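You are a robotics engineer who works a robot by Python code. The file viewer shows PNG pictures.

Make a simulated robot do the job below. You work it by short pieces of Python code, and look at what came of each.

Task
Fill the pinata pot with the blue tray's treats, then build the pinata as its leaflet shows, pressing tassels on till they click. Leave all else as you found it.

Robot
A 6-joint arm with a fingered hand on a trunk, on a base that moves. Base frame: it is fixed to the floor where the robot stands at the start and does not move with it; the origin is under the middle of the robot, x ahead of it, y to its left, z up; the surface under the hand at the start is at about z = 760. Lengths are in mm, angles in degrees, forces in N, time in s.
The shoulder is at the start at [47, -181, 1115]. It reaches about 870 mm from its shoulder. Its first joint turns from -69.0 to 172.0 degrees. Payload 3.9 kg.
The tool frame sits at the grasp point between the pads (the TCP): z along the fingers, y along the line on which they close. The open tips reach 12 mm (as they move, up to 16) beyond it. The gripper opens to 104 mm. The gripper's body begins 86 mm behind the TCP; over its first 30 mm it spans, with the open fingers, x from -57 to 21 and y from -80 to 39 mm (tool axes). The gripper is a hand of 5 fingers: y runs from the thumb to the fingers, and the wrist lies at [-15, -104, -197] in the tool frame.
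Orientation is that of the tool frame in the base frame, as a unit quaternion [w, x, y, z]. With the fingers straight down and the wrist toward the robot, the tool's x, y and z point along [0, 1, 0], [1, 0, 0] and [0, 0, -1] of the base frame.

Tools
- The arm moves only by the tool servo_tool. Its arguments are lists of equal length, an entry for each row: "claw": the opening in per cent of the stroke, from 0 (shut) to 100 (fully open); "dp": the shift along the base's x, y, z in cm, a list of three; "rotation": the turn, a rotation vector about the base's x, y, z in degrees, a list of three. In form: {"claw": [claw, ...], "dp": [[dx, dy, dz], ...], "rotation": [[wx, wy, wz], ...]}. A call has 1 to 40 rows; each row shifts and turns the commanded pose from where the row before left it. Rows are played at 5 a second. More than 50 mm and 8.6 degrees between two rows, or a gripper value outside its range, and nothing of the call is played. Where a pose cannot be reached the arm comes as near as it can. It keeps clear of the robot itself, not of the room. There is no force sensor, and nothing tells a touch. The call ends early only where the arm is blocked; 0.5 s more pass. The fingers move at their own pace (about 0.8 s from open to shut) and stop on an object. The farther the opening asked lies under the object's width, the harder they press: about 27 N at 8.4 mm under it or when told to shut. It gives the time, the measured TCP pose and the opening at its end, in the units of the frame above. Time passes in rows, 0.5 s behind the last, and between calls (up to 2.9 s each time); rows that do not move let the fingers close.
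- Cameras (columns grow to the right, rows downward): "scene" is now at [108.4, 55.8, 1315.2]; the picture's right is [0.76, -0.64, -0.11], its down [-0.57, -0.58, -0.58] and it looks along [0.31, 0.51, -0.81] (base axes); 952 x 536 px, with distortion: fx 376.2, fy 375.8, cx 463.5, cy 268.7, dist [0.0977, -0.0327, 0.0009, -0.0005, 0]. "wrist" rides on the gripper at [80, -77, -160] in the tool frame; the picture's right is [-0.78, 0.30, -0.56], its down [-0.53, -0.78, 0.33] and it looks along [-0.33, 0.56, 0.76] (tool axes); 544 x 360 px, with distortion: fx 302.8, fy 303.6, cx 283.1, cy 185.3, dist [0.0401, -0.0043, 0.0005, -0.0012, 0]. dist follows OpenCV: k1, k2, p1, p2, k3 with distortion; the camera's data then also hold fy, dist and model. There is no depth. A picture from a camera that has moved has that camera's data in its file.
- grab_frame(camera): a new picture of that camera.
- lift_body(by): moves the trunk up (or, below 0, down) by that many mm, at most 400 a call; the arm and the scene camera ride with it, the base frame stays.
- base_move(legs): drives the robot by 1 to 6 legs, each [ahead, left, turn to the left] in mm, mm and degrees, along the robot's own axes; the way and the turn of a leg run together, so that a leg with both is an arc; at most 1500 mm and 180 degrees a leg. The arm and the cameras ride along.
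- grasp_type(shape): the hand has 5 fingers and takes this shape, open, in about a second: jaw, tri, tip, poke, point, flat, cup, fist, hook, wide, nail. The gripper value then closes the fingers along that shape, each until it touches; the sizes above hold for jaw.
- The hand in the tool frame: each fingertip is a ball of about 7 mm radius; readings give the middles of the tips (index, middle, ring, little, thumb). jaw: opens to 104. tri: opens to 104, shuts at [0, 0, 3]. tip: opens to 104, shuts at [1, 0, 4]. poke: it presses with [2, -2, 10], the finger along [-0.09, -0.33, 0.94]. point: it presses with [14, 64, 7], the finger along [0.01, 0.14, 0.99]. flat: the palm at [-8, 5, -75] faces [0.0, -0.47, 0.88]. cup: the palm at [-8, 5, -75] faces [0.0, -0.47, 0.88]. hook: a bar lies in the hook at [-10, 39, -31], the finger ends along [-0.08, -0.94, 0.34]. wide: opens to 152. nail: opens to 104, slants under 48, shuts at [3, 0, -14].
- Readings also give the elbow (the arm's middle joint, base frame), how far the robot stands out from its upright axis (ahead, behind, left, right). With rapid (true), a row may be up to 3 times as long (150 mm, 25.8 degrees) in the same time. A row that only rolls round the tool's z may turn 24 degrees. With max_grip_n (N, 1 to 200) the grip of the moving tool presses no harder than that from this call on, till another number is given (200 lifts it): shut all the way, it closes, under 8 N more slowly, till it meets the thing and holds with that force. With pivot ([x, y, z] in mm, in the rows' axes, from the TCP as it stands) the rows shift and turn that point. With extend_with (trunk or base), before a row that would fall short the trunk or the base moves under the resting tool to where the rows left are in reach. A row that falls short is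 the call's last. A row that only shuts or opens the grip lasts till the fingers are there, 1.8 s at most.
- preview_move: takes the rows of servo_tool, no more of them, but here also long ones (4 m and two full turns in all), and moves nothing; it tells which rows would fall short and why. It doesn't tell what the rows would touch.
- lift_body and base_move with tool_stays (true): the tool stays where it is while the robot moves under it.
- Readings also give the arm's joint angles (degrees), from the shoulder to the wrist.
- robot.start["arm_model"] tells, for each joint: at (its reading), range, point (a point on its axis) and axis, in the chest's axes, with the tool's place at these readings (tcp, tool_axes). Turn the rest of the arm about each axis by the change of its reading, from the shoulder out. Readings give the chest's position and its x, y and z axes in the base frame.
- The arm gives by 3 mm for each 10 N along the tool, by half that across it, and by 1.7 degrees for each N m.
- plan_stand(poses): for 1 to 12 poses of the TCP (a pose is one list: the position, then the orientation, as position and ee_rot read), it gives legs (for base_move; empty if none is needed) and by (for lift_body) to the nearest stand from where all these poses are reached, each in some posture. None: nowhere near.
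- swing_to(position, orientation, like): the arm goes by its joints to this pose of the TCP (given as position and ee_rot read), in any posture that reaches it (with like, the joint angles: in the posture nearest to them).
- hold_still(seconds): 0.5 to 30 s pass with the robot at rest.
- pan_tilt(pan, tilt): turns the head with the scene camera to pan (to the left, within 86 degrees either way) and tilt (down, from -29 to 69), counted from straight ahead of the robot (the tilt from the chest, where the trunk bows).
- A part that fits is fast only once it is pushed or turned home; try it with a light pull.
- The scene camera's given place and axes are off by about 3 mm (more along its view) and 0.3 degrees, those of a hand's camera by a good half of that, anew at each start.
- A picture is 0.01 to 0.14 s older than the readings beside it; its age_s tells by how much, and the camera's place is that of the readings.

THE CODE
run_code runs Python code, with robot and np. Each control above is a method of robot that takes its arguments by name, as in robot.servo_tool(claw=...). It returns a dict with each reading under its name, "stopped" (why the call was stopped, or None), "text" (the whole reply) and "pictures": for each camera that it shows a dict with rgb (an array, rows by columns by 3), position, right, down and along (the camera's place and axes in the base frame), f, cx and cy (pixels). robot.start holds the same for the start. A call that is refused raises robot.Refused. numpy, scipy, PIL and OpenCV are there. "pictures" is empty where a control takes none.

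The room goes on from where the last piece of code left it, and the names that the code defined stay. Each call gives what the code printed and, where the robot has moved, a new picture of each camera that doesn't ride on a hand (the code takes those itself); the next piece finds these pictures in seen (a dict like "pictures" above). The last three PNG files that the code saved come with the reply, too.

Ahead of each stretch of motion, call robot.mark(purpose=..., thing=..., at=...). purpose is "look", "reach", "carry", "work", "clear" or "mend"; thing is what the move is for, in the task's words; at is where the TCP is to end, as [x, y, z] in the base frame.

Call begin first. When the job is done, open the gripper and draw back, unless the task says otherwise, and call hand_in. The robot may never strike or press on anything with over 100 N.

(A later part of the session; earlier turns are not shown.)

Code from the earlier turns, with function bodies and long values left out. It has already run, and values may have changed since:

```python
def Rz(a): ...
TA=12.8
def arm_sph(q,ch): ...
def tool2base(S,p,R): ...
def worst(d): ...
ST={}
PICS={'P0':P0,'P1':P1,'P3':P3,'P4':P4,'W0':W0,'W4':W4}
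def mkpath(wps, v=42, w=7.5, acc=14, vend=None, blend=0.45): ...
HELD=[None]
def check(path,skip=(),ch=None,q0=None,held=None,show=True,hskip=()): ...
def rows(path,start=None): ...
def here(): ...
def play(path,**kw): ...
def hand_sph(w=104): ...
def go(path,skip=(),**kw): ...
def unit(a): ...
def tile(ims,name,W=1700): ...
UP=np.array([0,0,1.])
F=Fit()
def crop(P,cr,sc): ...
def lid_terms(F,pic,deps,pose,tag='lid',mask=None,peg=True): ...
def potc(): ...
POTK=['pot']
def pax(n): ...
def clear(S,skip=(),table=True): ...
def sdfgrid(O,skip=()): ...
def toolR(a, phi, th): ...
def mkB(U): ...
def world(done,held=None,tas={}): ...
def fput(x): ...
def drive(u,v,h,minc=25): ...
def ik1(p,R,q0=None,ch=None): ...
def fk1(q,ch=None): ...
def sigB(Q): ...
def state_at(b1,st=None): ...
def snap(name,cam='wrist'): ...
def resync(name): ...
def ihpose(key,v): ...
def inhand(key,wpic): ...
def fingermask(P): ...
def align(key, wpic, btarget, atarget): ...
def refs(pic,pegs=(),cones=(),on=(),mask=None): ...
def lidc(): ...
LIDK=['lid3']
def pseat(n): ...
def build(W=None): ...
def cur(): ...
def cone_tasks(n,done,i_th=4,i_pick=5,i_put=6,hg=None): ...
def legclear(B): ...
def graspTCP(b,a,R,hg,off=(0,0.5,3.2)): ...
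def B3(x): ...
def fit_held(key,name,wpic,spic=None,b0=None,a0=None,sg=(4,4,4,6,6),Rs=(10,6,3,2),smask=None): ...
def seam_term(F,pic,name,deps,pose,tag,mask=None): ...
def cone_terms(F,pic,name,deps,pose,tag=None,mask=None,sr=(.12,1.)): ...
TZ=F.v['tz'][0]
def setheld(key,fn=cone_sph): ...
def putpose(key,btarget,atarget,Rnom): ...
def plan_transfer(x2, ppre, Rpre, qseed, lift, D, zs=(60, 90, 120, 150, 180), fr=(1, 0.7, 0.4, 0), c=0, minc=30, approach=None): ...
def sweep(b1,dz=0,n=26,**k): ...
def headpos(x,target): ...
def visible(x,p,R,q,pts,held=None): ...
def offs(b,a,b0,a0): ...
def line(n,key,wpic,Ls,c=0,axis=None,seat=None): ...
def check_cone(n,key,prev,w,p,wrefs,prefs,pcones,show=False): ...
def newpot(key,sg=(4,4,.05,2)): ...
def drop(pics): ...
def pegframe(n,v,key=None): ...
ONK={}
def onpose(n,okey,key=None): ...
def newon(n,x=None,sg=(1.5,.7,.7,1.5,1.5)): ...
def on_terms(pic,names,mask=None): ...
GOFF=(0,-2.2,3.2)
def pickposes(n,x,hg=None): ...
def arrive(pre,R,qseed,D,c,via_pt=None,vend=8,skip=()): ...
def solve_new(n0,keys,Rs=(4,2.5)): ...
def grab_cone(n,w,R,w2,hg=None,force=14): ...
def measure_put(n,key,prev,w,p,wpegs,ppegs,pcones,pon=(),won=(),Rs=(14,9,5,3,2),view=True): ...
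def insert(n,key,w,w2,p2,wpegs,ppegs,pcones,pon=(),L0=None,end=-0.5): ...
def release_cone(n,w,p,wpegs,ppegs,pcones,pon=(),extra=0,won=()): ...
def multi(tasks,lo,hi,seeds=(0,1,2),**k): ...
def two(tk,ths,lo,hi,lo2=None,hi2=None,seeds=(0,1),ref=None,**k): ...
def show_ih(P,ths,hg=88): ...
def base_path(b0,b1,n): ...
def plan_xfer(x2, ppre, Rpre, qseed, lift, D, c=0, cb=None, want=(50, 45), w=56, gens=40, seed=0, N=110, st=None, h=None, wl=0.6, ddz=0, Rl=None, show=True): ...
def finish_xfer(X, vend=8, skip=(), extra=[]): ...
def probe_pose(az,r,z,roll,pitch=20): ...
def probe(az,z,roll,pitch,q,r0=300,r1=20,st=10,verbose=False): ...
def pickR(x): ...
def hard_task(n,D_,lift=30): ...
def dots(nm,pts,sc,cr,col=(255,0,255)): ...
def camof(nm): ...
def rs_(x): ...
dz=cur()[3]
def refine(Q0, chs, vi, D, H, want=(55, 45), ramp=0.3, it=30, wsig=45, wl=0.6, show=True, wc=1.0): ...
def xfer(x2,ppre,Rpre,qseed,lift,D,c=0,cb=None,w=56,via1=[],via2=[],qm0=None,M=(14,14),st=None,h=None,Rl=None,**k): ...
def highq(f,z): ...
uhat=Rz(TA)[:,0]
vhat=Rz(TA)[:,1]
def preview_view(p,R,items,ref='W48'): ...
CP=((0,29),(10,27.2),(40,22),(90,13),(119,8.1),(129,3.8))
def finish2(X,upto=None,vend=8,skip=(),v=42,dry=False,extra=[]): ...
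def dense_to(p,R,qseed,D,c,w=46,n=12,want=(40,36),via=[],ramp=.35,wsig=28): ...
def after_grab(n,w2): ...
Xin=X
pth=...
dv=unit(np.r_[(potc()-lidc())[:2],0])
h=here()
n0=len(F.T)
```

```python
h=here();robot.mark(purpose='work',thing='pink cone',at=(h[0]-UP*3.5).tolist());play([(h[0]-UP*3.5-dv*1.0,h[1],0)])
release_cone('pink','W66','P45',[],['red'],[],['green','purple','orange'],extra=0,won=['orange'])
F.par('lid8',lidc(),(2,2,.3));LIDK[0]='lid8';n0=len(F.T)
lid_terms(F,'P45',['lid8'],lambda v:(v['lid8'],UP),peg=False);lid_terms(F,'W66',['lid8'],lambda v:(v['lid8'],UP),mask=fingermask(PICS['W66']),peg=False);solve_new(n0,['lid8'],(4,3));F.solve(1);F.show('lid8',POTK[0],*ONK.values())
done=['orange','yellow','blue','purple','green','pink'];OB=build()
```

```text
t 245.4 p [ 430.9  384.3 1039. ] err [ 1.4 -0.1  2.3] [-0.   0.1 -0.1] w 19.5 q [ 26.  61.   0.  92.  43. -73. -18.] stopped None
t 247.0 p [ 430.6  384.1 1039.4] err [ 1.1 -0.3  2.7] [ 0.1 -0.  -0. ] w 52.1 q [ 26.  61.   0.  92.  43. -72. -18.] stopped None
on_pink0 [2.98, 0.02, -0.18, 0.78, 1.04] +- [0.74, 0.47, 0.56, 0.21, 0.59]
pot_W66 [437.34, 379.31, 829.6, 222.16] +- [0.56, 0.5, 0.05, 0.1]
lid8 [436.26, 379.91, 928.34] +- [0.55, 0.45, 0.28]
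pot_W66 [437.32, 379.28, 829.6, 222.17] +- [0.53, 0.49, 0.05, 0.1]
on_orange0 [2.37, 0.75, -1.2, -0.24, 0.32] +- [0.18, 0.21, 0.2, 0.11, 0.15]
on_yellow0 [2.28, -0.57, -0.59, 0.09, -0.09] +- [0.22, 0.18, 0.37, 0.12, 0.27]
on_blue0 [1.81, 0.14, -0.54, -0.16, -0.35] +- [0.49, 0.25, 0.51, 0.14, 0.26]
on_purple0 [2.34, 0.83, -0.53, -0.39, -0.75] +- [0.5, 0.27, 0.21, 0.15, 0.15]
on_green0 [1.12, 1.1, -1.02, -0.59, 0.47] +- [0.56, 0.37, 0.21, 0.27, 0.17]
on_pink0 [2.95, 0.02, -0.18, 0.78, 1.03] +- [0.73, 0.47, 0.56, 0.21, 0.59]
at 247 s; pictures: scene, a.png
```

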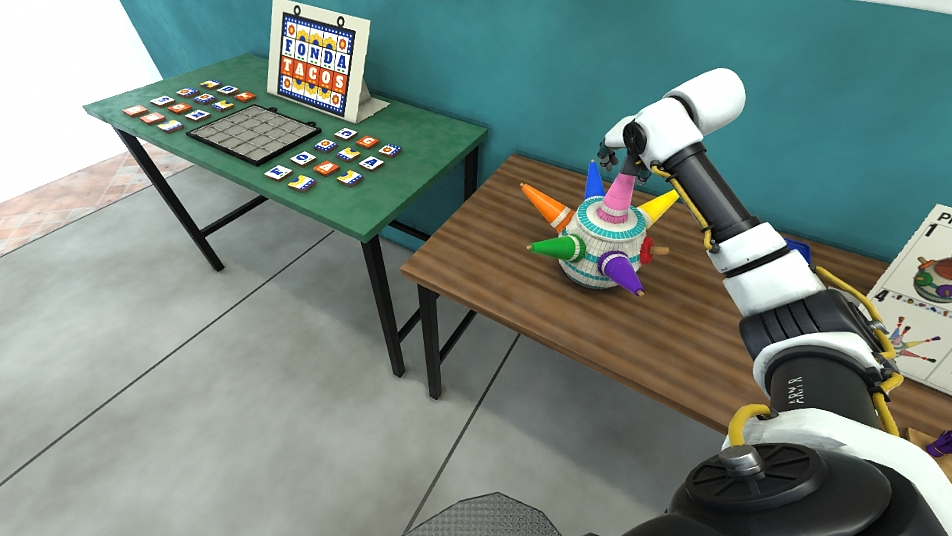

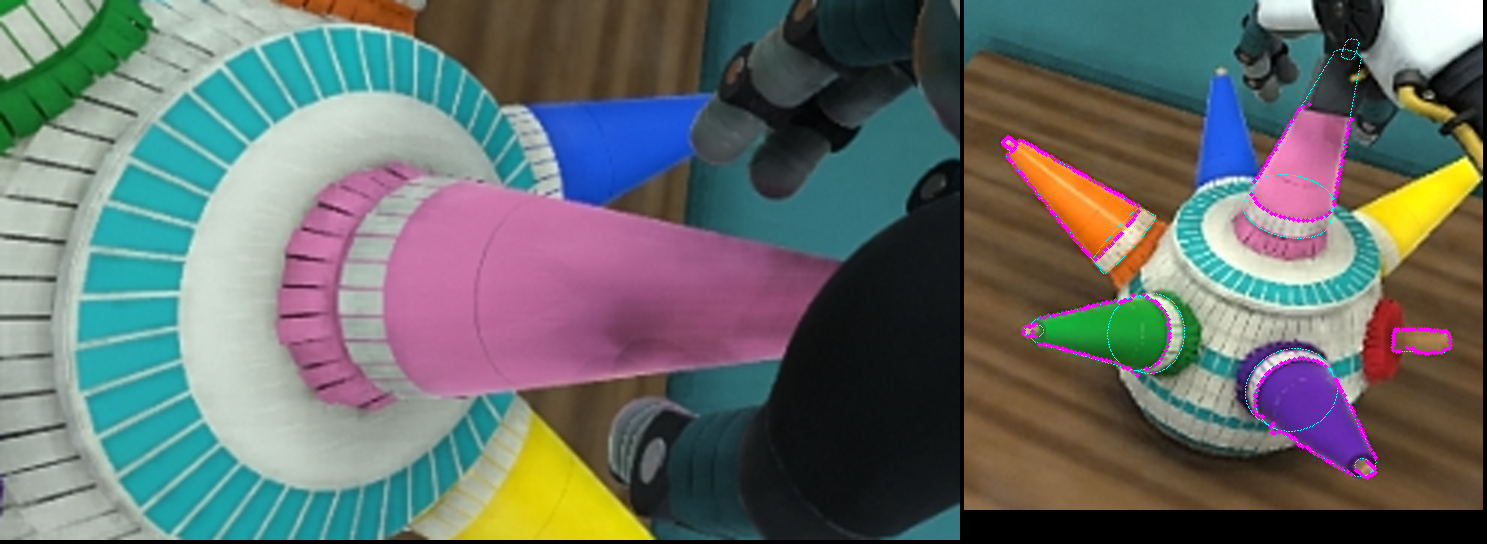

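```python
Dr=sdfgrid(build(world(done,'red')))
def hard_task2(n,D_):
    def fpick(x): R=pickR(x);g=np.r_[F.v['c_'+n],TZ+x[6]]-R@np.array(GOFF);return [(g,R)]
    return (fpick,D_,46)
for um in (30,):
    bR=multi([hard_task2('red',Dr)],[0,-480,60,dz,10,110,90,0],[um,-250,100,dz,45,150,90,0],seeds=(0,1,2),cap=32)
xr=bR[0];qr=bR[2][0][0];print(sigB(qr[None]),legclear(mkB(xr[None])))
tk=cone_tasks('red',done,hg=90)
bR2=multi([tk[1]],[-400,-400,-10,dz,xr[4],0,-180],[20,500,115,dz,xr[4],0,180],seeds=(0,1,2,3),ref=(xr[:4],np.array([15,70,0,90,95,-65,-95])),wd=.004)
```

```text
alts [([30, -361, 75, 110, 28, 126, 90, 0], np.float64(19.0)), ([30, -364, 75, 110, 28, 126, 90, 0], np.float64(18.9))]
x [30.0, -367.0, 76.0, 110.0, 26.0, 126.0, 90.0, 0.0] score 19.1
     q [-12, 78, 0, 48, 134, -60, -121] margin,arm,hand (17.0, 35.0, 15.0)
[31.6] [-4.3]
  alts [([-165, 96, 34, 110, 26, 0, 162], np.float64(25.6)), ([-172, 88, 35, 110, 26, 0, 161], np.float64(25.6)), ([-177, 98, 34, 110, 26, 0, 159], np.float64(25.5))]
x [-213.0, -27.0, 45.0, 110.0, 26.0, 0.0, 168.0] score 25.7
     q [26, 28, 0, 61, 126, -42, -98] margin,arm,hand (34.0, 90.0, 50.0)
     q [20, 36, 0, 68, 132, -41, -94] margin,arm,hand (32.0, 90.0, 108.0)
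at 247 s; pictures: none, as the robot has not moved
```

```python
OB=build();D=sdfgrid(OB);HELD[0]=None
for st_ in ((30,-367,76),(30,-380,74)):
  ch_=state_at(B3(st_))[3];print(st_,legclear(mkB(np.array([[*st_,0.]]))))
  for th in (26,30,34):
    o=[]
    for ph in (128,132,136):
        R=toolR(UP,ph,th);p=graspTCP(np.r_[F.v['c_red'],TZ],UP,R,90,GOFF);q,e=ik1(p,R,qr,ch_)
        o.append((ph,float(round(e,1)),q.round().astype(int).tolist(),int(sigB(q[None])[0]),round(min(clear(arm_sph(q,ch_)).values())),worst(clear(tool2base(hand_sph(46),p,R),('cone_red',)))))
    print(th,*o,sep='\n   ')
```

```text
(30, -367, 76) [-4.6]
26
   (128, 0.0, [-5, 78, 0, 46, 131, -64, -122], 30, 35, ('leaflet', 20))
   (132, 0.0, [6, 74, 0, 41, 122, -72, -124], 27, 31, ('leaflet', 29))
   (136, 0.0, [19, 70, 0, 32, 109, -81, -129], 16, 30, ('leaflet', 39))
30
   (128, 0.0, [-15, 81, 0, 49, 145, -57, -129], 29, 34, ('leaflet', 20))
   (132, 0.0, [-6, 78, 0, 45, 135, -65, -130], 30, 32, ('leaflet', 29))
   (136, 0.1, [5, 74, 0, 39, 124, -73, -132], 26, 28, ('leaflet', 39))
34
   (128, 0.0, [-24, 84, 0, 50, 159, -53, -138], 26, 32, ('leaflet', 20))
   (132, 0.1, [-15, 80, 0, 47, 147, -59, -137], 30, 30, ('leaflet', 29))
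   (136, 0.0, [-4, 77, 0, 42, 136, -67, -137], 29, 28, ('leaflet', 39))
(30, -380, 74) [-12.9]
26
   (128, 0.0, [5, 73, 0, 49, 119, -65, -116], 35, 28, ('leaflet', 20))
   (132, 0.0, [14, 70, 0, 43, 112, -73, -120], 30, 25, ('leaflet', 29))
   (136, 0.0, [25, 67, 0, 34, 102, -81, -126], 19, 26, ('leaflet', 39))
30
   (128, 0.0, [-5, 77, 0, 52, 130, -58, -121], 36, 26, ('leaflet', 20))
   (132, 0.0, [3, 74, 0, 48, 123, -65, -124], 35, 26, ('leaflet', 29))
   (136, 0.0, [13, 70, 0, 41, 115, -74, -128], 29, 23, ('leaflet', 39))
34
   (128, 0.0, [-13, 80, 0, 54, 142, -52, -129], 33, 25, ('leaflet', 20))
   (132, 0.0, [-5, 77, 0, 51, 134, -59, -130], 36, 23, ('leaflet', 29))
   (136, 0.0, [4, 73, 0, 45, 126, -67, -132], 34, 22, ('leaflet', 39))
at 247 s; pictures: none, as the robot has not moved
```

```python
xr=np.array([28,-366,76,dz,30,132,90,0.]);Rk=pickR(xr);g=graspTCP(np.r_[F.v['c_red'],TZ],UP,Rk,90,GOFF);chg=state_at(B3(xr))[3];qg,e=ik1(g,Rk,qr,chg);print(qg,e)
v2=[Xin['Q2'][i] for i in (10,14,17)]
X=xfer(xr,g,Rk,qg,UP*52,D,c=46,w=48,via2=v2,qm0=[Xin['Q2'][4],highq(.3,1120)],M=(12,34),wsig=30)
print((X['P'][-34:]@Rz(TA)).round().astype(int).tolist());print(X['Q2'][::3].round().astype(int).tolist())
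check(X['p1']);sweep(B3(xr),n=60,state=(*fk1(X['qm']),X['qm'],ST['ch'],ST['b']))
pth=mkpath([(*fk1(q,chg),46) for q in X['Q'][-34:]],v=10,w=2);Q,E,res=check(pth,ch=chg,q0=X['qm'])
it=[(np.r_[F.v['c_red'],TZ],UP,CP,'red')];tile([preview_view(*fk1(q,chg),it) for q in X['Q2'][-7:-1]],'a.png',1700)
```

```text
[  -3.3   76.7    0.    43.5  132.7  -65.8 -129.4] 0.0010685640166294133
cost 1030 len 938 direct 793 margin 29.0 sig 27.0
  arm  [90, 90, 90, 90, 90, 90, 90, 90, 90, 90, 90, 90, 90, 90, 90, 90, 90, 90, 90, 90, 90, 90, 90, 90, 90, 90, 90, 90, 90, 90, 90, 90, 90, 90, 90, 90, 88, 84, 81, 77, 74, 71, 69, 66, 64, 63, 61, 60, 59, 59, 59, 59, 61, 63, 66, 64, 53, 30]
  hand [19, 20, 21, 22, 24, 25, 26, 27, 29, 30, 32, 33, 42, 68, 100, 111, 111, 111, 111, 111, 111, 111, 105, 96, 71, 68, 66, 63, 61, 59, 57, 56, 55, 53, 53, 52, 52, 52, 52, 52, 50, 49, 48, 47, 46, 46, 45, 45, 45, 44, 43, 42, 41, 41, 40, 31, 16, 8]
  ql [ 36.  59.   0.  90.  42. -81. -22.] qm [ 39.  61.   0.  85.  48. -78. -30.] qp [  -3.   77.    0.   43.  133.  -66. -129.] 
  mid [ 451.3  382.7 1109.7] after [ 846.4   -8.2 1109.7]
[[824, -196, 1110], [827, -200, 1104], [830, -204, 1099], [833, -209, 1093], [835, -214, 1087], [838, -218, 1081], [840, -223, 1076], [843, -229, 1070], [845, -234, 1064], [846, -239, 1058], [848, -244, 1052], [850, -250, 1046], [851, -256, 1040], [852, -261, 1034], [853, -267, 1028], [854, -273, 1022], [854, -279, 1016], [855, -285, 1009], [855, -291, 1003], [855, -297, 997], [855, -303, 991], [855, -310, 985], [854, -316, 979], [854, -322, 973], [854, -329, 966], [853, -336, 959], [853, -343, 952], [853, -350, 944], [853, -357, 935], [851, -365, 925], [847, -375, 914], [840, -386, 902], [829, -399, 885], [811, -413, 854]]
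[[39, 62, 0, 84, 51, -77, -32], [37, 64, 0, 80, 59, -75, -41], [35, 67, 0, 76, 66, -73, -50], [33, 69, 0, 72, 73, -71, -60], [31, 71, 0, 68, 80, -71, -70], [29, 72, 0, 64, 87, -70, -80], [26, 74, 0, 60, 94, -70, -90], [23, 75, 0, 56, 101, -70, -101], [20, 76, 0, 52, 107, -71, -111], [15, 76, 0, 48, 114, -69, -121], [6, 77, 0, 44, 124, -67, -127]]
rows 6 ikerr 0.0 at 2 margin 35.0 at 3 maxdq 4.0 qend [ 39.  61.   0.  85.  48. -78. -30.] 
  near [((9, 0), 'hand_cone_pink')]
sweep ('cone_pink', 34) legs -2 max u 28
rows 38 ikerr 0.1 at 37 margin 29.0 at 37 maxdq 4.0 qend [  -3.   77.    0.   43.  133.  -66. -129.] 
  near [((7, 37), 'hand_cone_red'), ((29, 35), 'hand_leaflet'), ((31, 37), 'arm_leaflet'), ((43, 25), 'hand_wall')]
at 247 s; pictures: a.png
```

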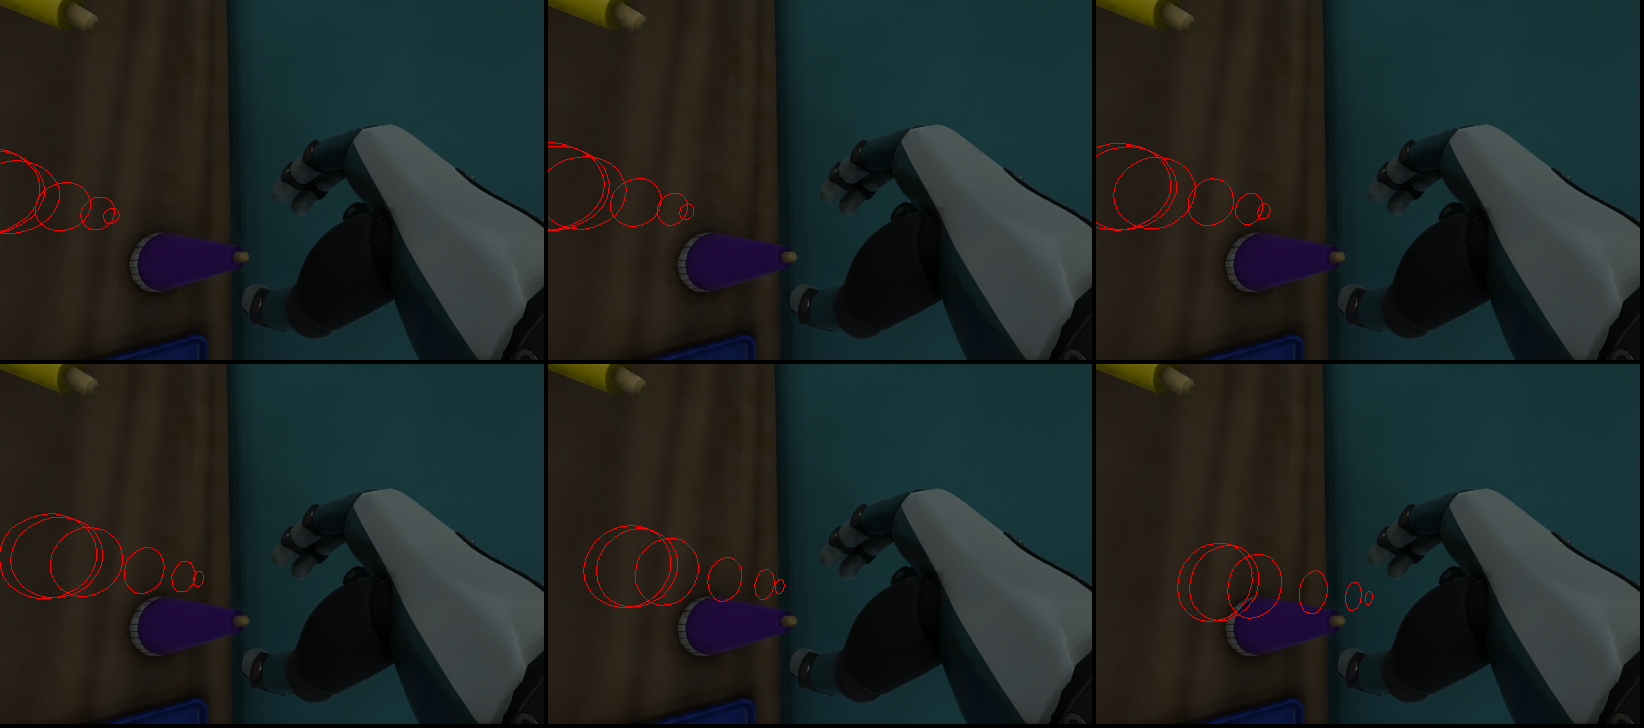

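```python
go(X['p1']);robot.mark(purpose='reach',thing='red cone',at=g.tolist());drive(*xr[:3],minc=30)
Q,E,res=finish2(X,-3,dry=True,v=38,vend=6)
```

```text
rows 6 ikerr 0.0 at 2 margin 35.0 at 3 maxdq 4.0 qend [ 39.  61.   0.  85.  48. -78. -30.] 
  near [((9, 0), 'hand_cone_pink')]
t 248.7 p [ 452.7  382.7 1110.2] err [1.4 0.  0.5] [-0.1  0.3  0. ] w 47.1 q [ 39.  62.   0.  86.  49. -78. -29.] stopped None
sweep ('cone_pink', 34) legs -2 max u 28
base [ 105.5 -342.3   76. ] uv [  27.  -357.2] p [ 843.1   -2.4 1110.1] stopped None t 254.3 out [575.0, 322.0, 284.0, 660.0]
rows 12 ikerr 0.1 at 11 margin 30.0 at 11 maxdq 15.0 qend [   9.   77.    0.   44.  121.  -68. -127.] 
  near [((34, 10), 'hand_leaflet'), ((44, 8), 'hand_wall'), ((44, 11), 'hand_cone_red')]
at 254 s; pictures: scene
```

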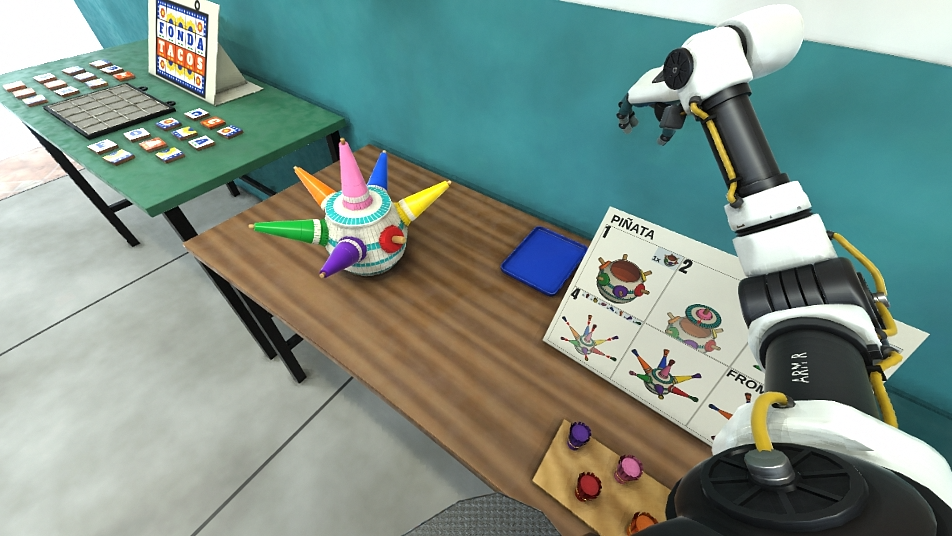

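```python
snap('P46','scene')
for th in (27,30,33,36):
    o=[]
    for ph in (130,132,134):
        R=toolR(UP,ph,th);p=graspTCP(np.r_[F.v['c_red'],TZ],UP,R,90,GOFF);q,e=ik1(p,R,qg)
        o.append((ph,float(round(e,1)),q.round().astype(int).tolist(),int(sigB(q[None])[0]),round(min(clear(arm_sph(q,ST['ch'])).values())),worst(clear(tool2base(hand_sph(46),p,R),('cone_red',)))))
    print(th,*o,sep='\n   ')
pth=mkpath([here()]+[(*fk1(q,X['ch1']),46) for q in X['Q2'][4:]],v=38,w=7.5);Q,E,res=check(pth);print(sigB(Q).round());print(robot.preview_move(**rows(pth))['text'])
```

```text
27
   (130, 0.0, [-1, 76, 0, 42, 128, -68, -125], 28, 32, ('leaflet', 25))
   (132, 0.0, [5, 74, 0, 39, 123, -72, -127], 25, 30, ('leaflet', 29))
   (134, 0.0, [12, 72, 0, 35, 117, -76, -129], 20, 29, ('leaflet', 34))
30
   (130, 0.0, [-9, 79, 0, 45, 139, -63, -130], 29, 33, ('leaflet', 24))
   (132, 0.0, [-4, 77, 0, 42, 133, -67, -130], 28, 31, ('leaflet', 29))
   (134, 0.0, [2, 75, 0, 39, 128, -71, -131], 26, 29, ('leaflet', 34))
33
   (130, 0.1, [-16, 81, 0, 46, 148, -59, -135], 29, 31, ('leaflet', 24))
   (132, 0.0, [-11, 79, 0, 44, 143, -62, -135], 29, 30, ('leaflet', 29))
   (134, 0.0, [-5, 77, 0, 42, 137, -66, -136], 28, 29, ('leaflet', 34))
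36
   (130, 0.0, [-22, 83, 0, 47, 158, -56, -142], 27, 29, ('leaflet', 25))
   (132, 0.0, [-17, 81, 0, 45, 152, -59, -141], 29, 28, ('leaflet', 30))
   (134, 0.0, [-12, 79, 0, 43, 146, -63, -141], 29, 27, ('leaflet', 35))
rows 13 ikerr 0.1 at 8 margin 28.0 at 12 maxdq 14.0 qend [  -3.   77.    0.   42.  133.  -67. -130.] 
  near [((7, 12), 'hand_cone_red'), ((29, 11), 'hand_leaflet'), ((31, 12), 'arm_leaflet'), ((44, 7), 'hand_wall')]
[61. 55. 50. 44. 39. 35. 32. 29. 27. 26. 27. 28. 29.]
every row is in reach
fingertips at the last pose, as now bent (base frame): [[859.0, -205.0, 847.0], [870.0, -194.0, 856.0], [884.0, -233.0, 916.0], [890.0, -229.0, 927.0], [906.0, -246.0, 852.0]]
at 254 s; pictures: scene
```

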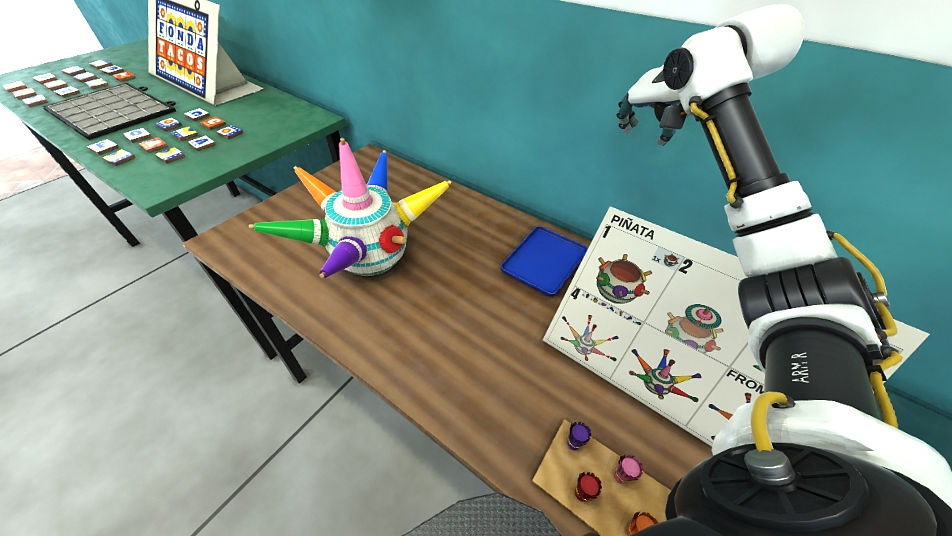

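```python
finish2(X,-3,v=33,vend=6)
snap('W67');snap('P47','scene')
n0=len(F.T);print(F.v['c_red']);refs('W67',[],['red'],mask=fingermask(PICS['W67']));solve_new(n0,['W67','c_red'],(8,4,2.5));F.show('c_red','W67')
tile([F.view('W67',None,3),crop(PICS['W67'],(0,0,544,360),2)],'a.png',2000)
```

```text
rows 13 ikerr 0.1 at 8 margin 30.0 at 12 maxdq 13.0 qend [   9.   77.    0.   44.  121.  -68. -127.] 
  near [((34, 11), 'hand_leaflet'), ((44, 9), 'hand_wall'), ((44, 12), 'hand_cone_red')]
t 257.6 p [ 910.7 -178.9  913.6] err [ 1.9 -0.8 -0.8] [ 0.2 -0.   0.2] w 47.1 q [   8.   78.    0.   45.  123.  -68. -128.] stopped None
[ 885.5 -223.8]
c_red [886.68, -224.38] +- [0.61, 0.7]
W67 [-0.64, -0.06, 0.32, 0.01, -0.05, 0.01] +- [0.35, 0.55, 0.51, 0.08, 0.09, 0.06]
at 258 s; pictures: scene, a.png
```

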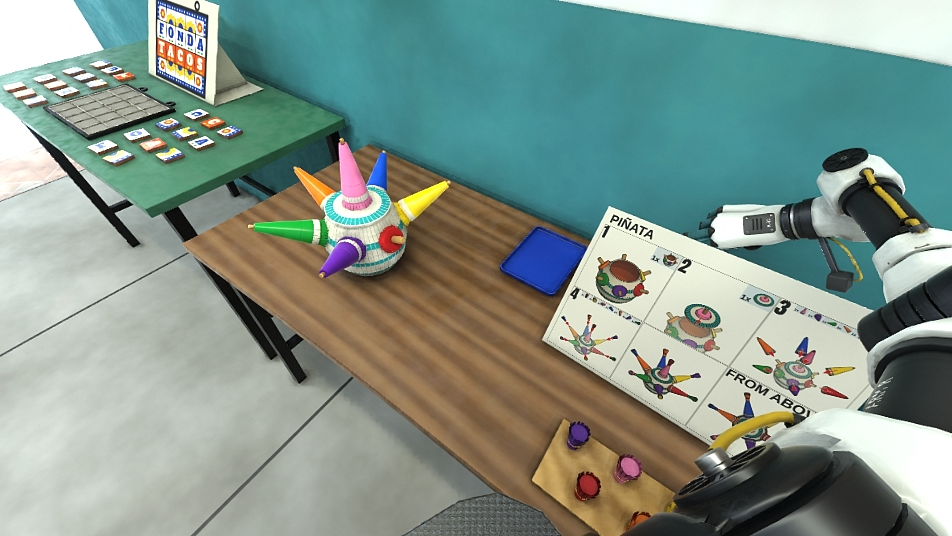

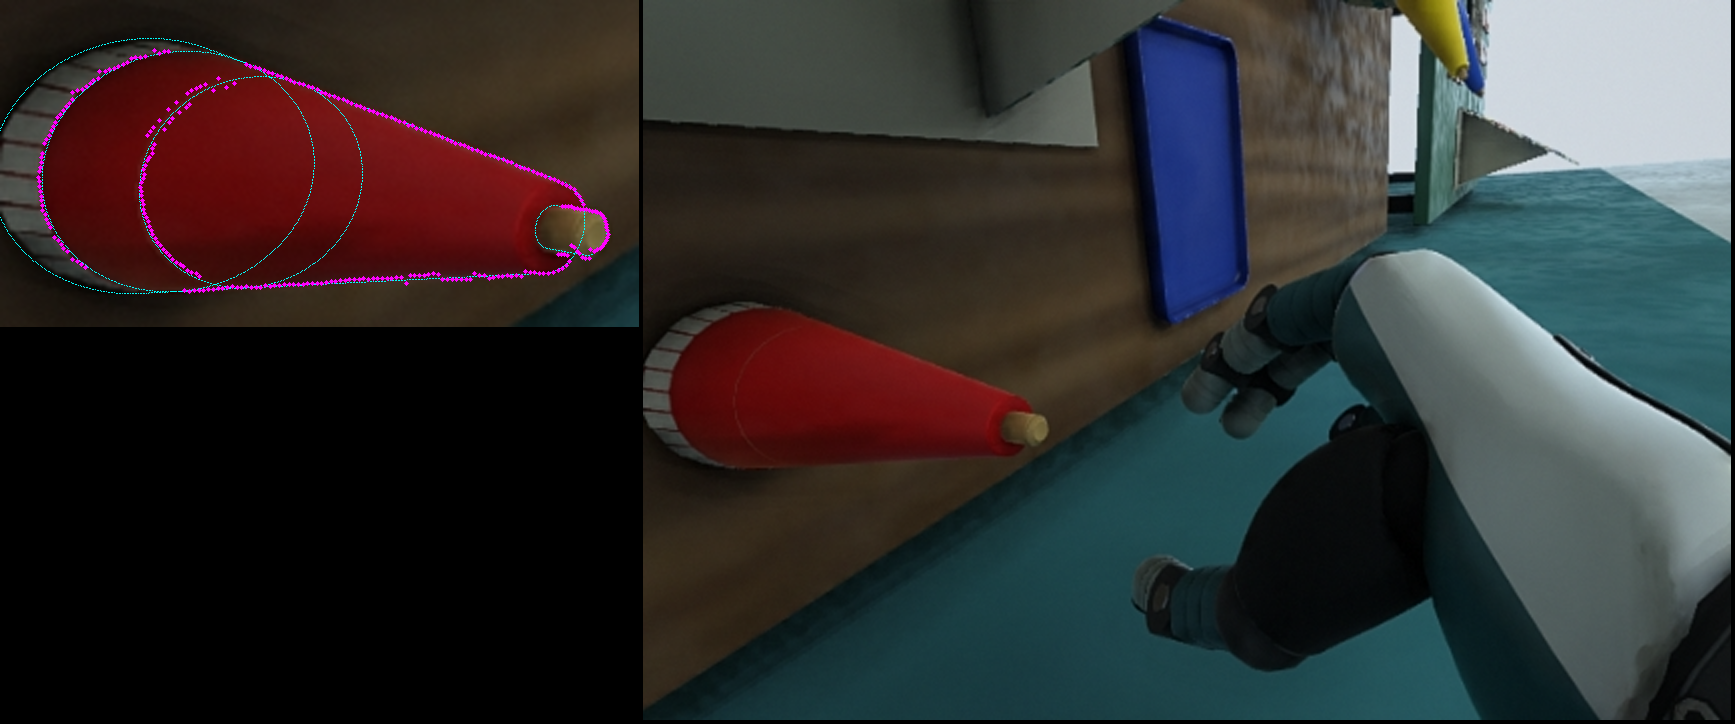

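```python
resync('W67');Rk=toolR(UP,132,31);g=graspTCP(np.r_[F.v['c_red'],TZ],UP,Rk,90,GOFF);OB=build();D=sdfgrid(OB)
wp=dense_to(g,Rk,qg,D,44,wsig=26);pth=mkpath([here()]+wp,v=20,w=5,acc=10,vend=5);check(pth)
cl=[round(clear(tool2base(hand_sph(46),a[0],a[1]))['cone_red']) for a in pth];print(cl);assert min(cl)>4
go(pth+[(g,Rk,0)],('cone_red',),max_grip_n=12);k=after_grab('red','W68');tile([F.view('W68',None,4)],'a.png',1200)
```

```text
true tcp [ 910.7 -178.8  913. ] cmd [ 908.8 -178.1  914.4] [ 0.2 -0.   0.2]
cost 267 len 87 direct 79 margin 28.0 sig 25.0
  arm  [64, 65, 65, 66, 67, 67, 68, 69, 70, 67, 56, 30]
  hand [37, 37, 37, 37, 36, 36, 35, 35, 33, 31, 19, 7]
rows 8 ikerr 0.0 at 6 margin 28.0 at 7 maxdq 6.0 qend [  -4.   77.    0.   42.  135.  -66. -132.] 
  near [((6, 7), 'hand_cone_red'), ((30, 7), 'hand_leaflet'), ((31, 7), 'arm_leaflet')]
[45, 38, 25, 16, 10, 8, 7, 6]
rows 9 ikerr 0.0 at 6 margin 28.0 at 7 maxdq 6.0 qend [  -4.   77.    0.   42.  135.  -66. -132.] 
  near [((30, 8), 'hand_leaflet'), ((31, 8), 'arm_leaflet')]
t 261.8 p [ 882.6 -224.2  855.7] err [-1.4 -0.4  1.3] [-0.1  0.3 -0.3] w 20.5 q [ -12.   80.    0.   45.  142.  -63. -133.] stopped None
[[7.9, 17.1, 4.0], [-9.5, 15.2, 3.9], [-25.1, -6.8, -61.8], [-36.4, -7.4, -67.9], [0.3, -20.6, 2.9]]
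ih_W68 base [44.3 -0.5 81.2] tilt 31.2 1.9 axis at pads [-2.1  2.5  4.6] sd [0.52, 0.39, 1.17, 0.48, 0.89]
[ 885.3 -222.2  763.2] [-0.8  1.7 57.3] stood at [ 886.7 -224.4]
at 262 s; pictures: scene, a.png
```

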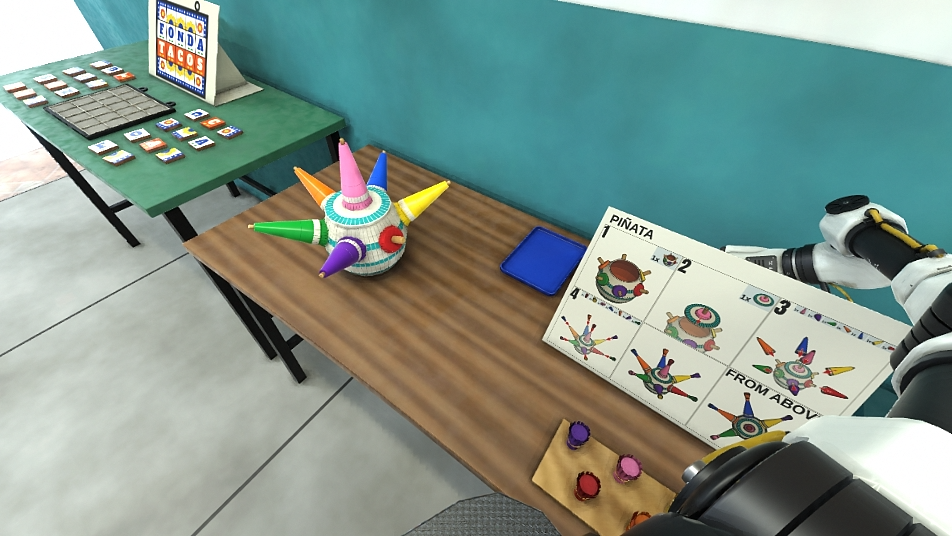

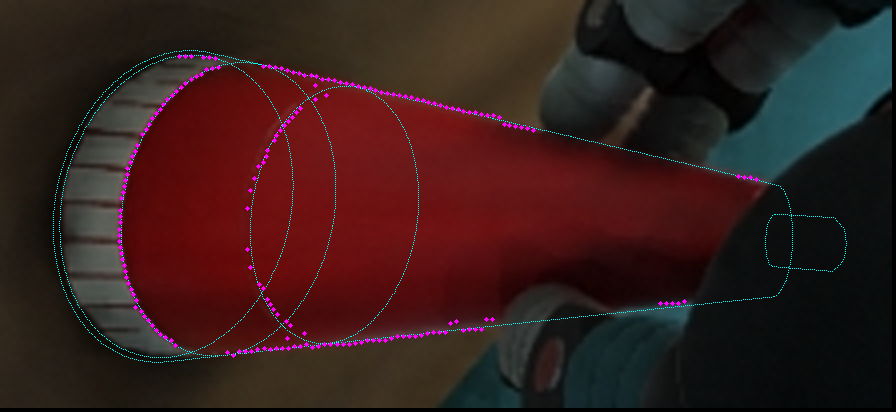

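```python
D=sdfgrid(OB);a=pax('red');Xin=X;cands=[];s0=pseat('red')
for (hlo,hhi) in ((30,45),(45,60),(60,85)):
    b=multi([tk[1]],[-400,-400,hlo,dz,29,0,120],[20,300,hhi,dz,29,0,215],seeds=(0,1),ref=(cur(),Xin['Q2'][10]),wd=.004)
    pp,Rp=putpose(k,pseat('red')+a*60,a,toolR(a,b[0][6],29))
    v1=[q for q in Xin['Q2'][::-1][2:20:4]]
    try:
        X_=xfer(b[0],pp,Rp,b[2][1][0],[0,0,14],D,w=24,via1=v1,qm0=[Xin['Q2'][0],Xin['Q2'][6],highq(.5,1080)],M=(30,14),wsig=30);cands.append((X_,b))
        print(visible(b[0],X_['ppre'],X_['Rpre'],X_['qp'],[s0+a*L for L in (10,33,60,80,110)]))
    except AssertionError as e: print(e)
```

```text
alts [([-279, 225, 40, 110, 29, 0, 120], np.float64(25.3))]
x [-264.0, 258.0, 38.0, 110.0, 29.0, 0.0, 120.0] score 25.3
     q [27, 43, 0, 61, 88, -43, -24] margin,arm,hand (35.0, 90.0, 50.0)
     q [29, 50, 0, 57, 96, -48, -29] margin,arm,hand (35.0, 90.0, 108.0)
cost 962 len 763 direct 552 margin 23.0 sig 27.0
  arm  [44, 49, 52, 55, 59, 65, 63, 60, 57, 55, 55, 55, 55, 56, 58, 59, 61, 63, 65, 68, 70, 73, 76, 79, 83, 84, 83, 81, 79, 77, 63, 54, 55, 65, 83, 90, 90, 90, 90, 90, 90, 90, 90, 90, 90, 90, 90, 90, 90, 90, 90, 90, 90, 90, 90, 90]
  hand [4, 14, 23, 31, 39, 43, 41, 40, 40, 42, 43, 44, 44, 45, 45, 45, 45, 45, 45, 46, 46, 47, 49, 51, 52, 55, 57, 59, 62, 64, 58, 46, 44, 46, 57, 72, 92, 111, 111, 111, 103, 90, 79, 74, 69, 63, 58, 53, 48, 43, 38, 33, 29, 24, 20, 15]
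  ql [  -9.   80.    0.   44.  141.  -64. -132.] qm [ 37.  55.   0.  65.  88. -58. -38.] qp [ 29.  50.   0.  65.  91. -42. -21.] 
  mid [ 783.    85.3 1004.6] after [ 483.   114.1 1004.6]
[127, 105, 80, 61, 34]
  alts [([-279, 120, 45, 110, 29, 0, 149], np.float64(25.2))]
x [-240.0, -15.0, 45.0, 110.0, 29.0, 0.0, 166.0] score 25.3
     q [30, 28, 0, 55, 127, -42, -100] margin,arm,hand (34.0, 90.0, 50.0)
     q [24, 36, 0, 63, 131, -41, -95] margin,arm,hand (33.0, 90.0, 108.0)
cost 965 len 849 direct 551 margin 23.0 sig 27.0
  arm  [44, 49, 53, 56, 60, 66, 68, 65, 62, 61, 60, 60, 60, 61, 63, 65, 67, 70, 73, 77, 80, 84, 89, 90, 90, 90, 90, 84, 75, 65, 57, 54, 57, 64, 77, 90, 90, 90, 90, 90, 90, 90, 90, 90, 90, 90, 90, 90, 90, 90, 90, 90, 90, 90, 90, 90]
  hand [4, 14, 23, 31, 41, 44, 43, 43, 42, 43, 43, 44, 44, 44, 45, 45, 45, 45, 45, 45, 45, 45, 45, 45, 45, 45, 45, 44, 44, 44, 51, 52, 57, 65, 77, 89, 101, 111, 111, 111, 111, 111, 111, 111, 111, 111, 111, 111, 111, 102, 88, 73, 58, 44, 29, 15]
  ql [  -9.   80.    0.   44.  141.  -64. -132.] qm [ 27.  63.   0.  76. 119. -58. -81.] qp [ 27.  36.   0.  65. 133. -37. -98.] 
  mid [ 706.9   84.8 1041.9] after [ 504.5   -7.6 1041.9]
[108, 89, 67, 50, 24]
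  alts [([-136, -335, 83, 110, 29, 0, 120], np.float64(24.2))]
x [-136.0, -328.0, 83.0, 110.0, 29.0, 0.0, 120.0] score 24.2
     q [14, 23, 0, 81, -20, -37, 77] margin,arm,hand (29.0, 90.0, 50.0)
     q [2, 34, 0, 96, -14, -43, 82] margin,arm,hand (35.0, 90.0, 108.0)
cost 1162 len 691 direct 552 margin 23.0 sig 27.0
  arm  [44, 49, 53, 56, 62, 64, 61, 58, 57, 57, 58, 60, 62, 65, 69, 72, 77, 81, 86, 90, 90, 90, 87, 84, 81, 78, 74, 71, 66, 62, 64, 65, 67, 70, 75, 82, 89, 90, 90, 90, 90, 90, 90, 90, 90, 90, 90, 90, 90, 90, 90, 90, 90, 90, 90, 90]
  hand [4, 14, 22, 30, 40, 40, 39, 39, 41, 43, 44, 45, 45, 45, 45, 45, 45, 45, 45, 45, 45, 45, 46, 46, 47, 49, 50, 52, 54, 56, 49, 44, 44, 48, 51, 56, 63, 73, 85, 98, 111, 111, 111, 111, 105, 94, 84, 74, 65, 57, 49, 41, 34, 28, 21, 15]
  ql [  -9.   80.    0.   44.  141.  -64. -132.] qm [ 22.  56.   0.  84.  48. -52.  -1.] qp [ 10.  30.   0.  95. -18. -47.  80.] 
  mid [812.1  45.8 982.3] after [596.5 117.6 982.3]
[16, 6, -7, -16, -14]
at 262 s; pictures: none, as the robot has not moved
```

```python
X,b2=cands[1];X['p1']=mkpath(X['w1'],v=32,w=6.5,acc=7);Q,E,res=check(X['p1']);print(sigB(Q).round());sweep(B3(b2[0]),n=60,state=(*fk1(X['qm']),X['qm'],ST['ch'],ST['b']))
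assert res['hand_leaflet'][0]>24 and res['arm_leaflet'][0]>24
robot.mark(purpose='carry',thing='red cone',at=X['ppre'].tolist())
go(X['p1']);snap('W69');snap('P48','scene')
fit_held('ih_W69','red','W69',None,*ihpose(k,F.v),sg=(6,6,6,8,8));setheld('ih_W69');k='ih_W69'
tile([F.view('W69',None,3)],'a.png',1200);sweep(B3(b2[0]),n=60)
```

```text
rows 19 ikerr 0.1 at 3 margin 24.0 at 1 maxdq 7.0 qend [ 27.  63.   0.  76. 119. -58. -81.] 
  near [((-5, 0), 'held_table'), ((24, 1), 'hand_leaflet'), ((36, 0), 'arm_leaflet'), ((44, 5), 'held_wall')]
[28. 28. 28. 29. 29. 30. 30. 32. 35. 38. 42. 47. 52. 57. 63. 68. 71. 74. 75.]
sweep ('leaflet', 44) legs 4 max u 27
Traceback (most recent call last):
  File "code171", line 2, in <module>
    assert res['hand_leaflet'][0]>24 and res['arm_leaflet'][0]>24
           ^^^^^^^^^^^^^^^^^^^^^^^^^^^^^^^^^^^^^^^^^^^^^^^^^^^^^^
AssertionError
at 262 s; pictures: none, as the robot has not moved
```

```python
pp,Rp=X['ppre'],X['Rpre']
X=xfer(b2[0],pp,Rp,X['qp'],uhat*8+vhat*3+UP*14,D,w=24,via1=list(X['Q'][3:28:3]),qm0=[X['qm']],M=(30,14),wsig=30)
X['p1']=mkpath(X['w1'],v=32,w=6.5,acc=7);Q,E,res=check(X['p1'])
assert res['hand_leaflet'][0]>26 and res['arm_leaflet'][0]>26
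robot.mark(purpose='carry',thing='red cone',at=X['ppre'].tolist())
go(X['p1']);snap('W69');snap('P48','scene')
fit_held('ih_W69','red','W69',None,*ihpose(k,F.v),sg=(6,6,6,8,8));setheld('ih_W69');k='ih_W69'
tile([F.view('W69',None,3)],'a.png',1200);sweep(B3(b2[0]),n=60)
```

```text
cost 944 len 841 direct 553 margin 27.0 sig 26.0
  arm  [40, 46, 51, 56, 62, 66, 63, 61, 59, 59, 59, 59, 60, 61, 63, 65, 67, 70, 73, 77, 80, 84, 88, 90, 90, 90, 90, 84, 75, 66, 57, 54, 56, 64, 76, 90, 90, 90, 90, 90, 90, 90, 90, 90, 90, 90, 90, 90, 90, 90, 90, 90, 90, 90, 90, 90]
  hand [4, 14, 24, 33, 43, 43, 43, 42, 42, 43, 43, 44, 44, 45, 45, 45, 45, 45, 45, 45, 45, 45, 45, 45, 45, 45, 45, 44, 44, 44, 51, 51, 55, 64, 76, 87, 99, 110, 111, 111, 111, 111, 111, 111, 111, 111, 111, 111, 111, 102, 87, 73, 58, 43, 29, 15]
  ql [   1.   77.    0.   41.  130.  -68. -130.] qm [ 28.  62.   0.  75. 117. -59. -79.] qp [ 27.  36.   0.  65. 133. -37. -98.] 
  mid [ 708.2   85.8 1039.5] after [ 506.1   -7.5 1039.5]
rows 19 ikerr 0.1 at 6 margin 27.0 at 1 maxdq 9.0 qend [ 28.  62.   0.  75. 117. -59. -79.] 
  near [((-6, 0), 'held_table'), ((30, 0), 'hand_leaflet'), ((34, 0), 'arm_leaflet'), ((43, 5), 'held_wall')]
rows 19 ikerr 0.1 at 6 margin 27.0 at 1 maxdq 9.0 qend [ 28.  62.   0.  75. 117. -59. -79.] 
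  near [((-6, 0), 'held_table'), ((30, 0), 'hand_leaflet'), ((34, 0), 'arm_leaflet'), ((43, 5), 'held_wall')]
t 266.9 p [ 706.5   87.1 1041.9] err [-1.7  1.3  2.4] [-0.3  0.1 -0.1] w 20.0 q [ 27.  63.   0.  77. 118. -57. -78.] stopped None
ih_W69 base [46.6 -6.6 82.1] tilt 31.7 4.5 axis at pads [-1.6  0.5  4.2] sd [0.3, 0.34, 1.19, 0.32, 0.62]
sweep ('leaflet', 48) legs 4 max u 27
at 267 s; pictures: scene, a.png
```

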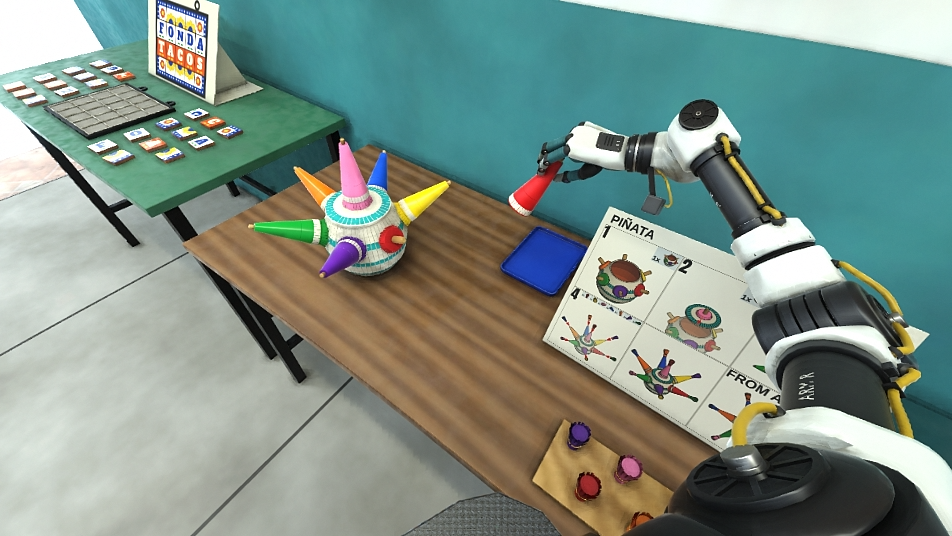

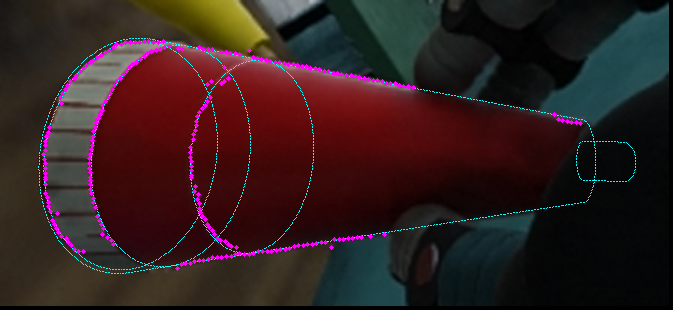

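```python
drive(*b2[0][:3],minc=35)
ppre,Rpre=putpose(k,pseat('red')+a*58,a,X['Rpre'])
X2=xfer(None,ppre,Rpre,X['qp'],[0,0,0],D,w=24,M=(6,6))
go(X2['p1']);snap('W70');snap('P49','scene')
measure_put('red','ih_W70',k,'W70','P49',['red'],['red'],[],['yellow','green','purple','orange','pink'],Rs=(8,5,3,2),view=False)
tile([F.view('W70',['held','peg'],3),F.view('P49',['held','peg','on'],4)],'a.png',2000)
```

```text
sweep ('leaflet', 48) legs 4 max u 27
base [-233.9  -70.    45.4] uv [-243.6  -16.4] p [ 505.5   -6.  1041.5] stopped None t 270.0 out [595.0, 326.0, 285.0, 659.0]
cost 265 len 186 direct 185 margin 25.0 sig 68.0
  arm  [90, 90, 90, 90, 90, 90, 90, 90, 90, 90, 90, 90]
  hand [111, 111, 111, 111, 111, 111, 100, 82, 64, 47, 30, 13]
  ql [ 27.  62.   0.  76. 117. -58. -78.] qm [  27.   35.    0.   64.  139.  -37. -102.] qp [  27.   35.    0.   64.  139.  -37. -102.] 
  mid [483.6 147.4 940.1] after [497.8  76.4 983.1]
rows 9 ikerr 0.1 at 8 margin 25.0 at 8 maxdq 5.0 qend [  27.   35.    0.   64.  139.  -37. -102.] 
  near [((13, 8), 'held_peg_red')]
t 272.2 p [484.8 146.2 938.4] err [ 1.2 -1.2 -1.7] [-0.1  0.  -0.1] w 20.8 q [  26.   36.    0.   66.  138.  -36. -101.] stopped None
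ih_W70 base [42.9 -2.2 84.5] tilt 27.0 1.0 axis at pads [ 1.1 -0.6  2.6] sd [0.25, 0.2, 0.45, 0.16, 0.36]
W70 [-0.04, 0.08, -0.28, 0.02, 0.08, 0.0] +- [0.44, 0.4, 0.49, 0.08, 0.08, 0.09]
P49 [-0.02, 0.08, 0.08, 0.01, 0.04, -0.03] +- [0.51, 0.49, 0.52, 0.04, 0.04, 0.06]
pot_W66 [437.13, 379.4, 829.6, 222.18] +- [0.42, 0.43, 0.05, 0.08]
along 59.1 side -5.8 vert 0.6 | tilt side 5.7 vert -2.1
at 272 s; pictures: scene, a.png
```

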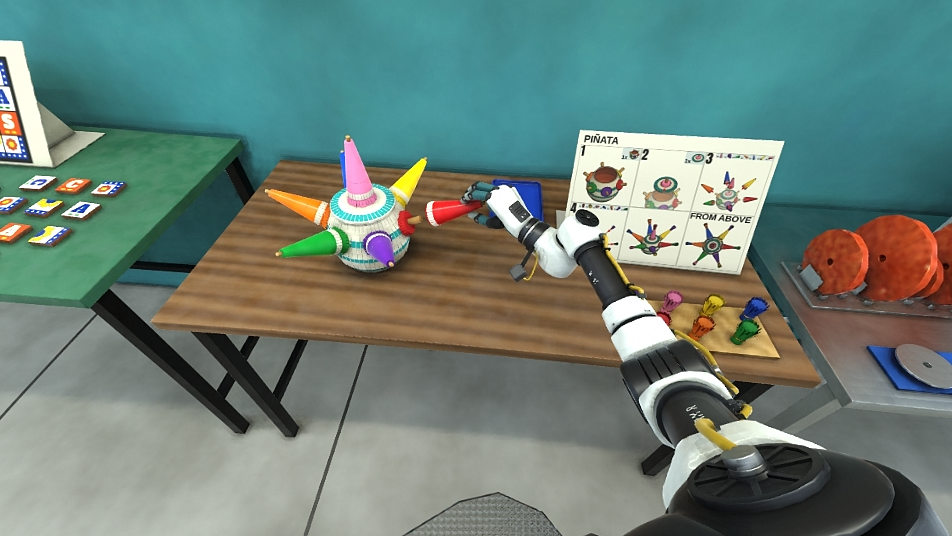

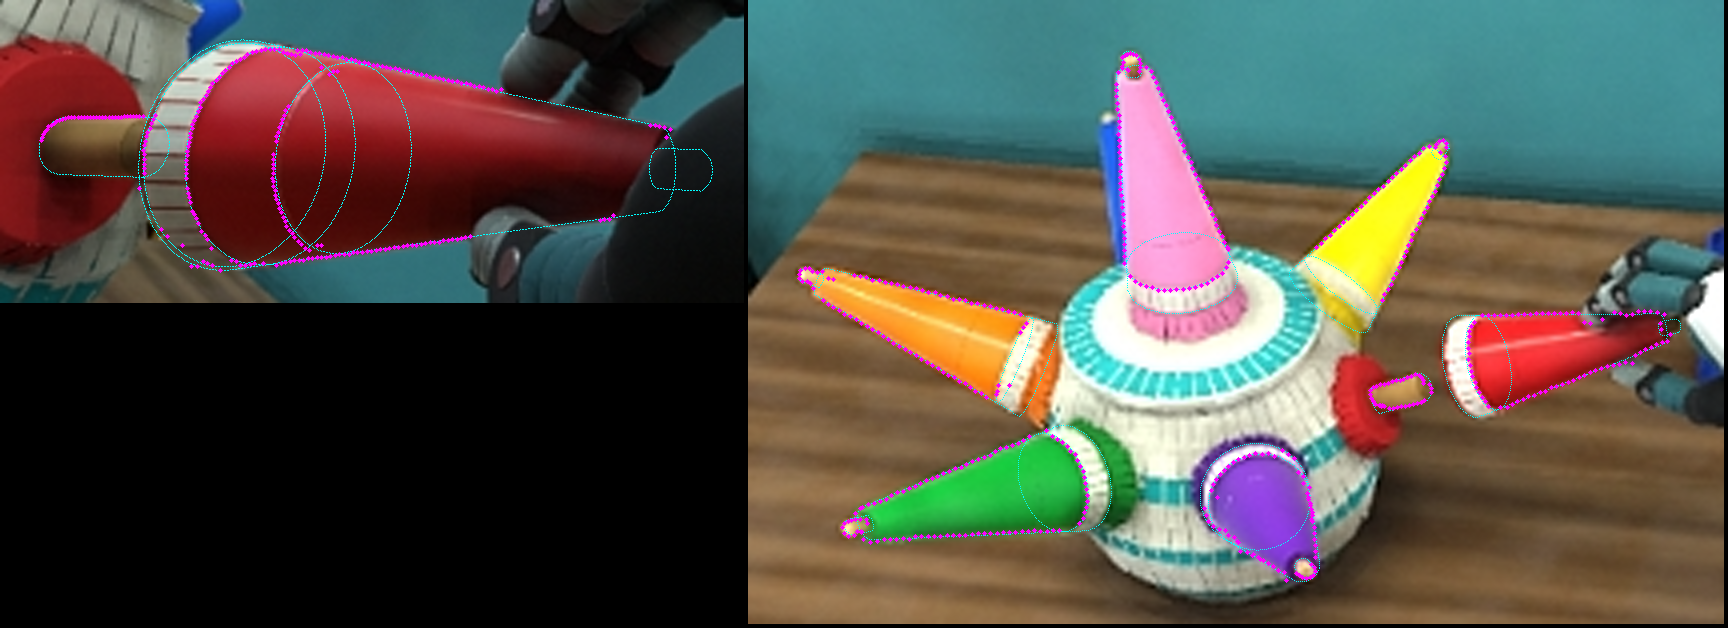

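```python
resync('W70');go(line('red','ih_W70','W70',[52,46,43]),('peg_red',))
snap('W71');snap('P50','scene')
measure_put('red','ih_W71','ih_W70','W71','P50',['red'],['red'],[],['yellow','green','orange'],Rs=(6,4,2),view=False)
tile([F.view('W71',['held','peg'],3),F.view('P50',['held','peg'],8)],'a.png',2000)
```

```text
true tcp [484.5 146.2 938.1] cmd [483.6 147.4 940.1] [-0.1  0.  -0.1]
rows 3 ikerr 0.1 at 1 margin 34.0 at 0 maxdq 8.0 qend [ 32.  34.   0.  58. 129. -44. -95.] 
  near [((41, 2), 'held_pot')]
t 273.0 p [484.5 161.6 936. ] err [-0.3 -0.5  1.9] [0.2 0.2 0.1] w 19.0 q [ 32.  34.   0.  60. 129. -43. -94.] stopped None
ih_W71 base [40.2 -4.1 83.3] tilt 26.1 2.2 axis at pads [ 0.7 -0.7  2.8] sd [0.26, 0.2, 0.43, 0.17, 0.34]
W71 [-0.33, 0.27, -0.12, 0.02, 0.02, -0.0] +- [0.42, 0.41, 0.49, 0.08, 0.08, 0.09]
P50 [-0.03, -0.06, 0.04, 0.0, 0.02, 0.03] +- [0.51, 0.5, 0.52, 0.04, 0.04, 0.05]
pot_W66 [437.16, 379.32, 829.61, 222.18] +- [0.38, 0.4, 0.05, 0.07]
along 45.7 side -0.7 vert -0.9 | tilt side -0.2 vert 1.3
at 273 s; pictures: scene, a.png
```

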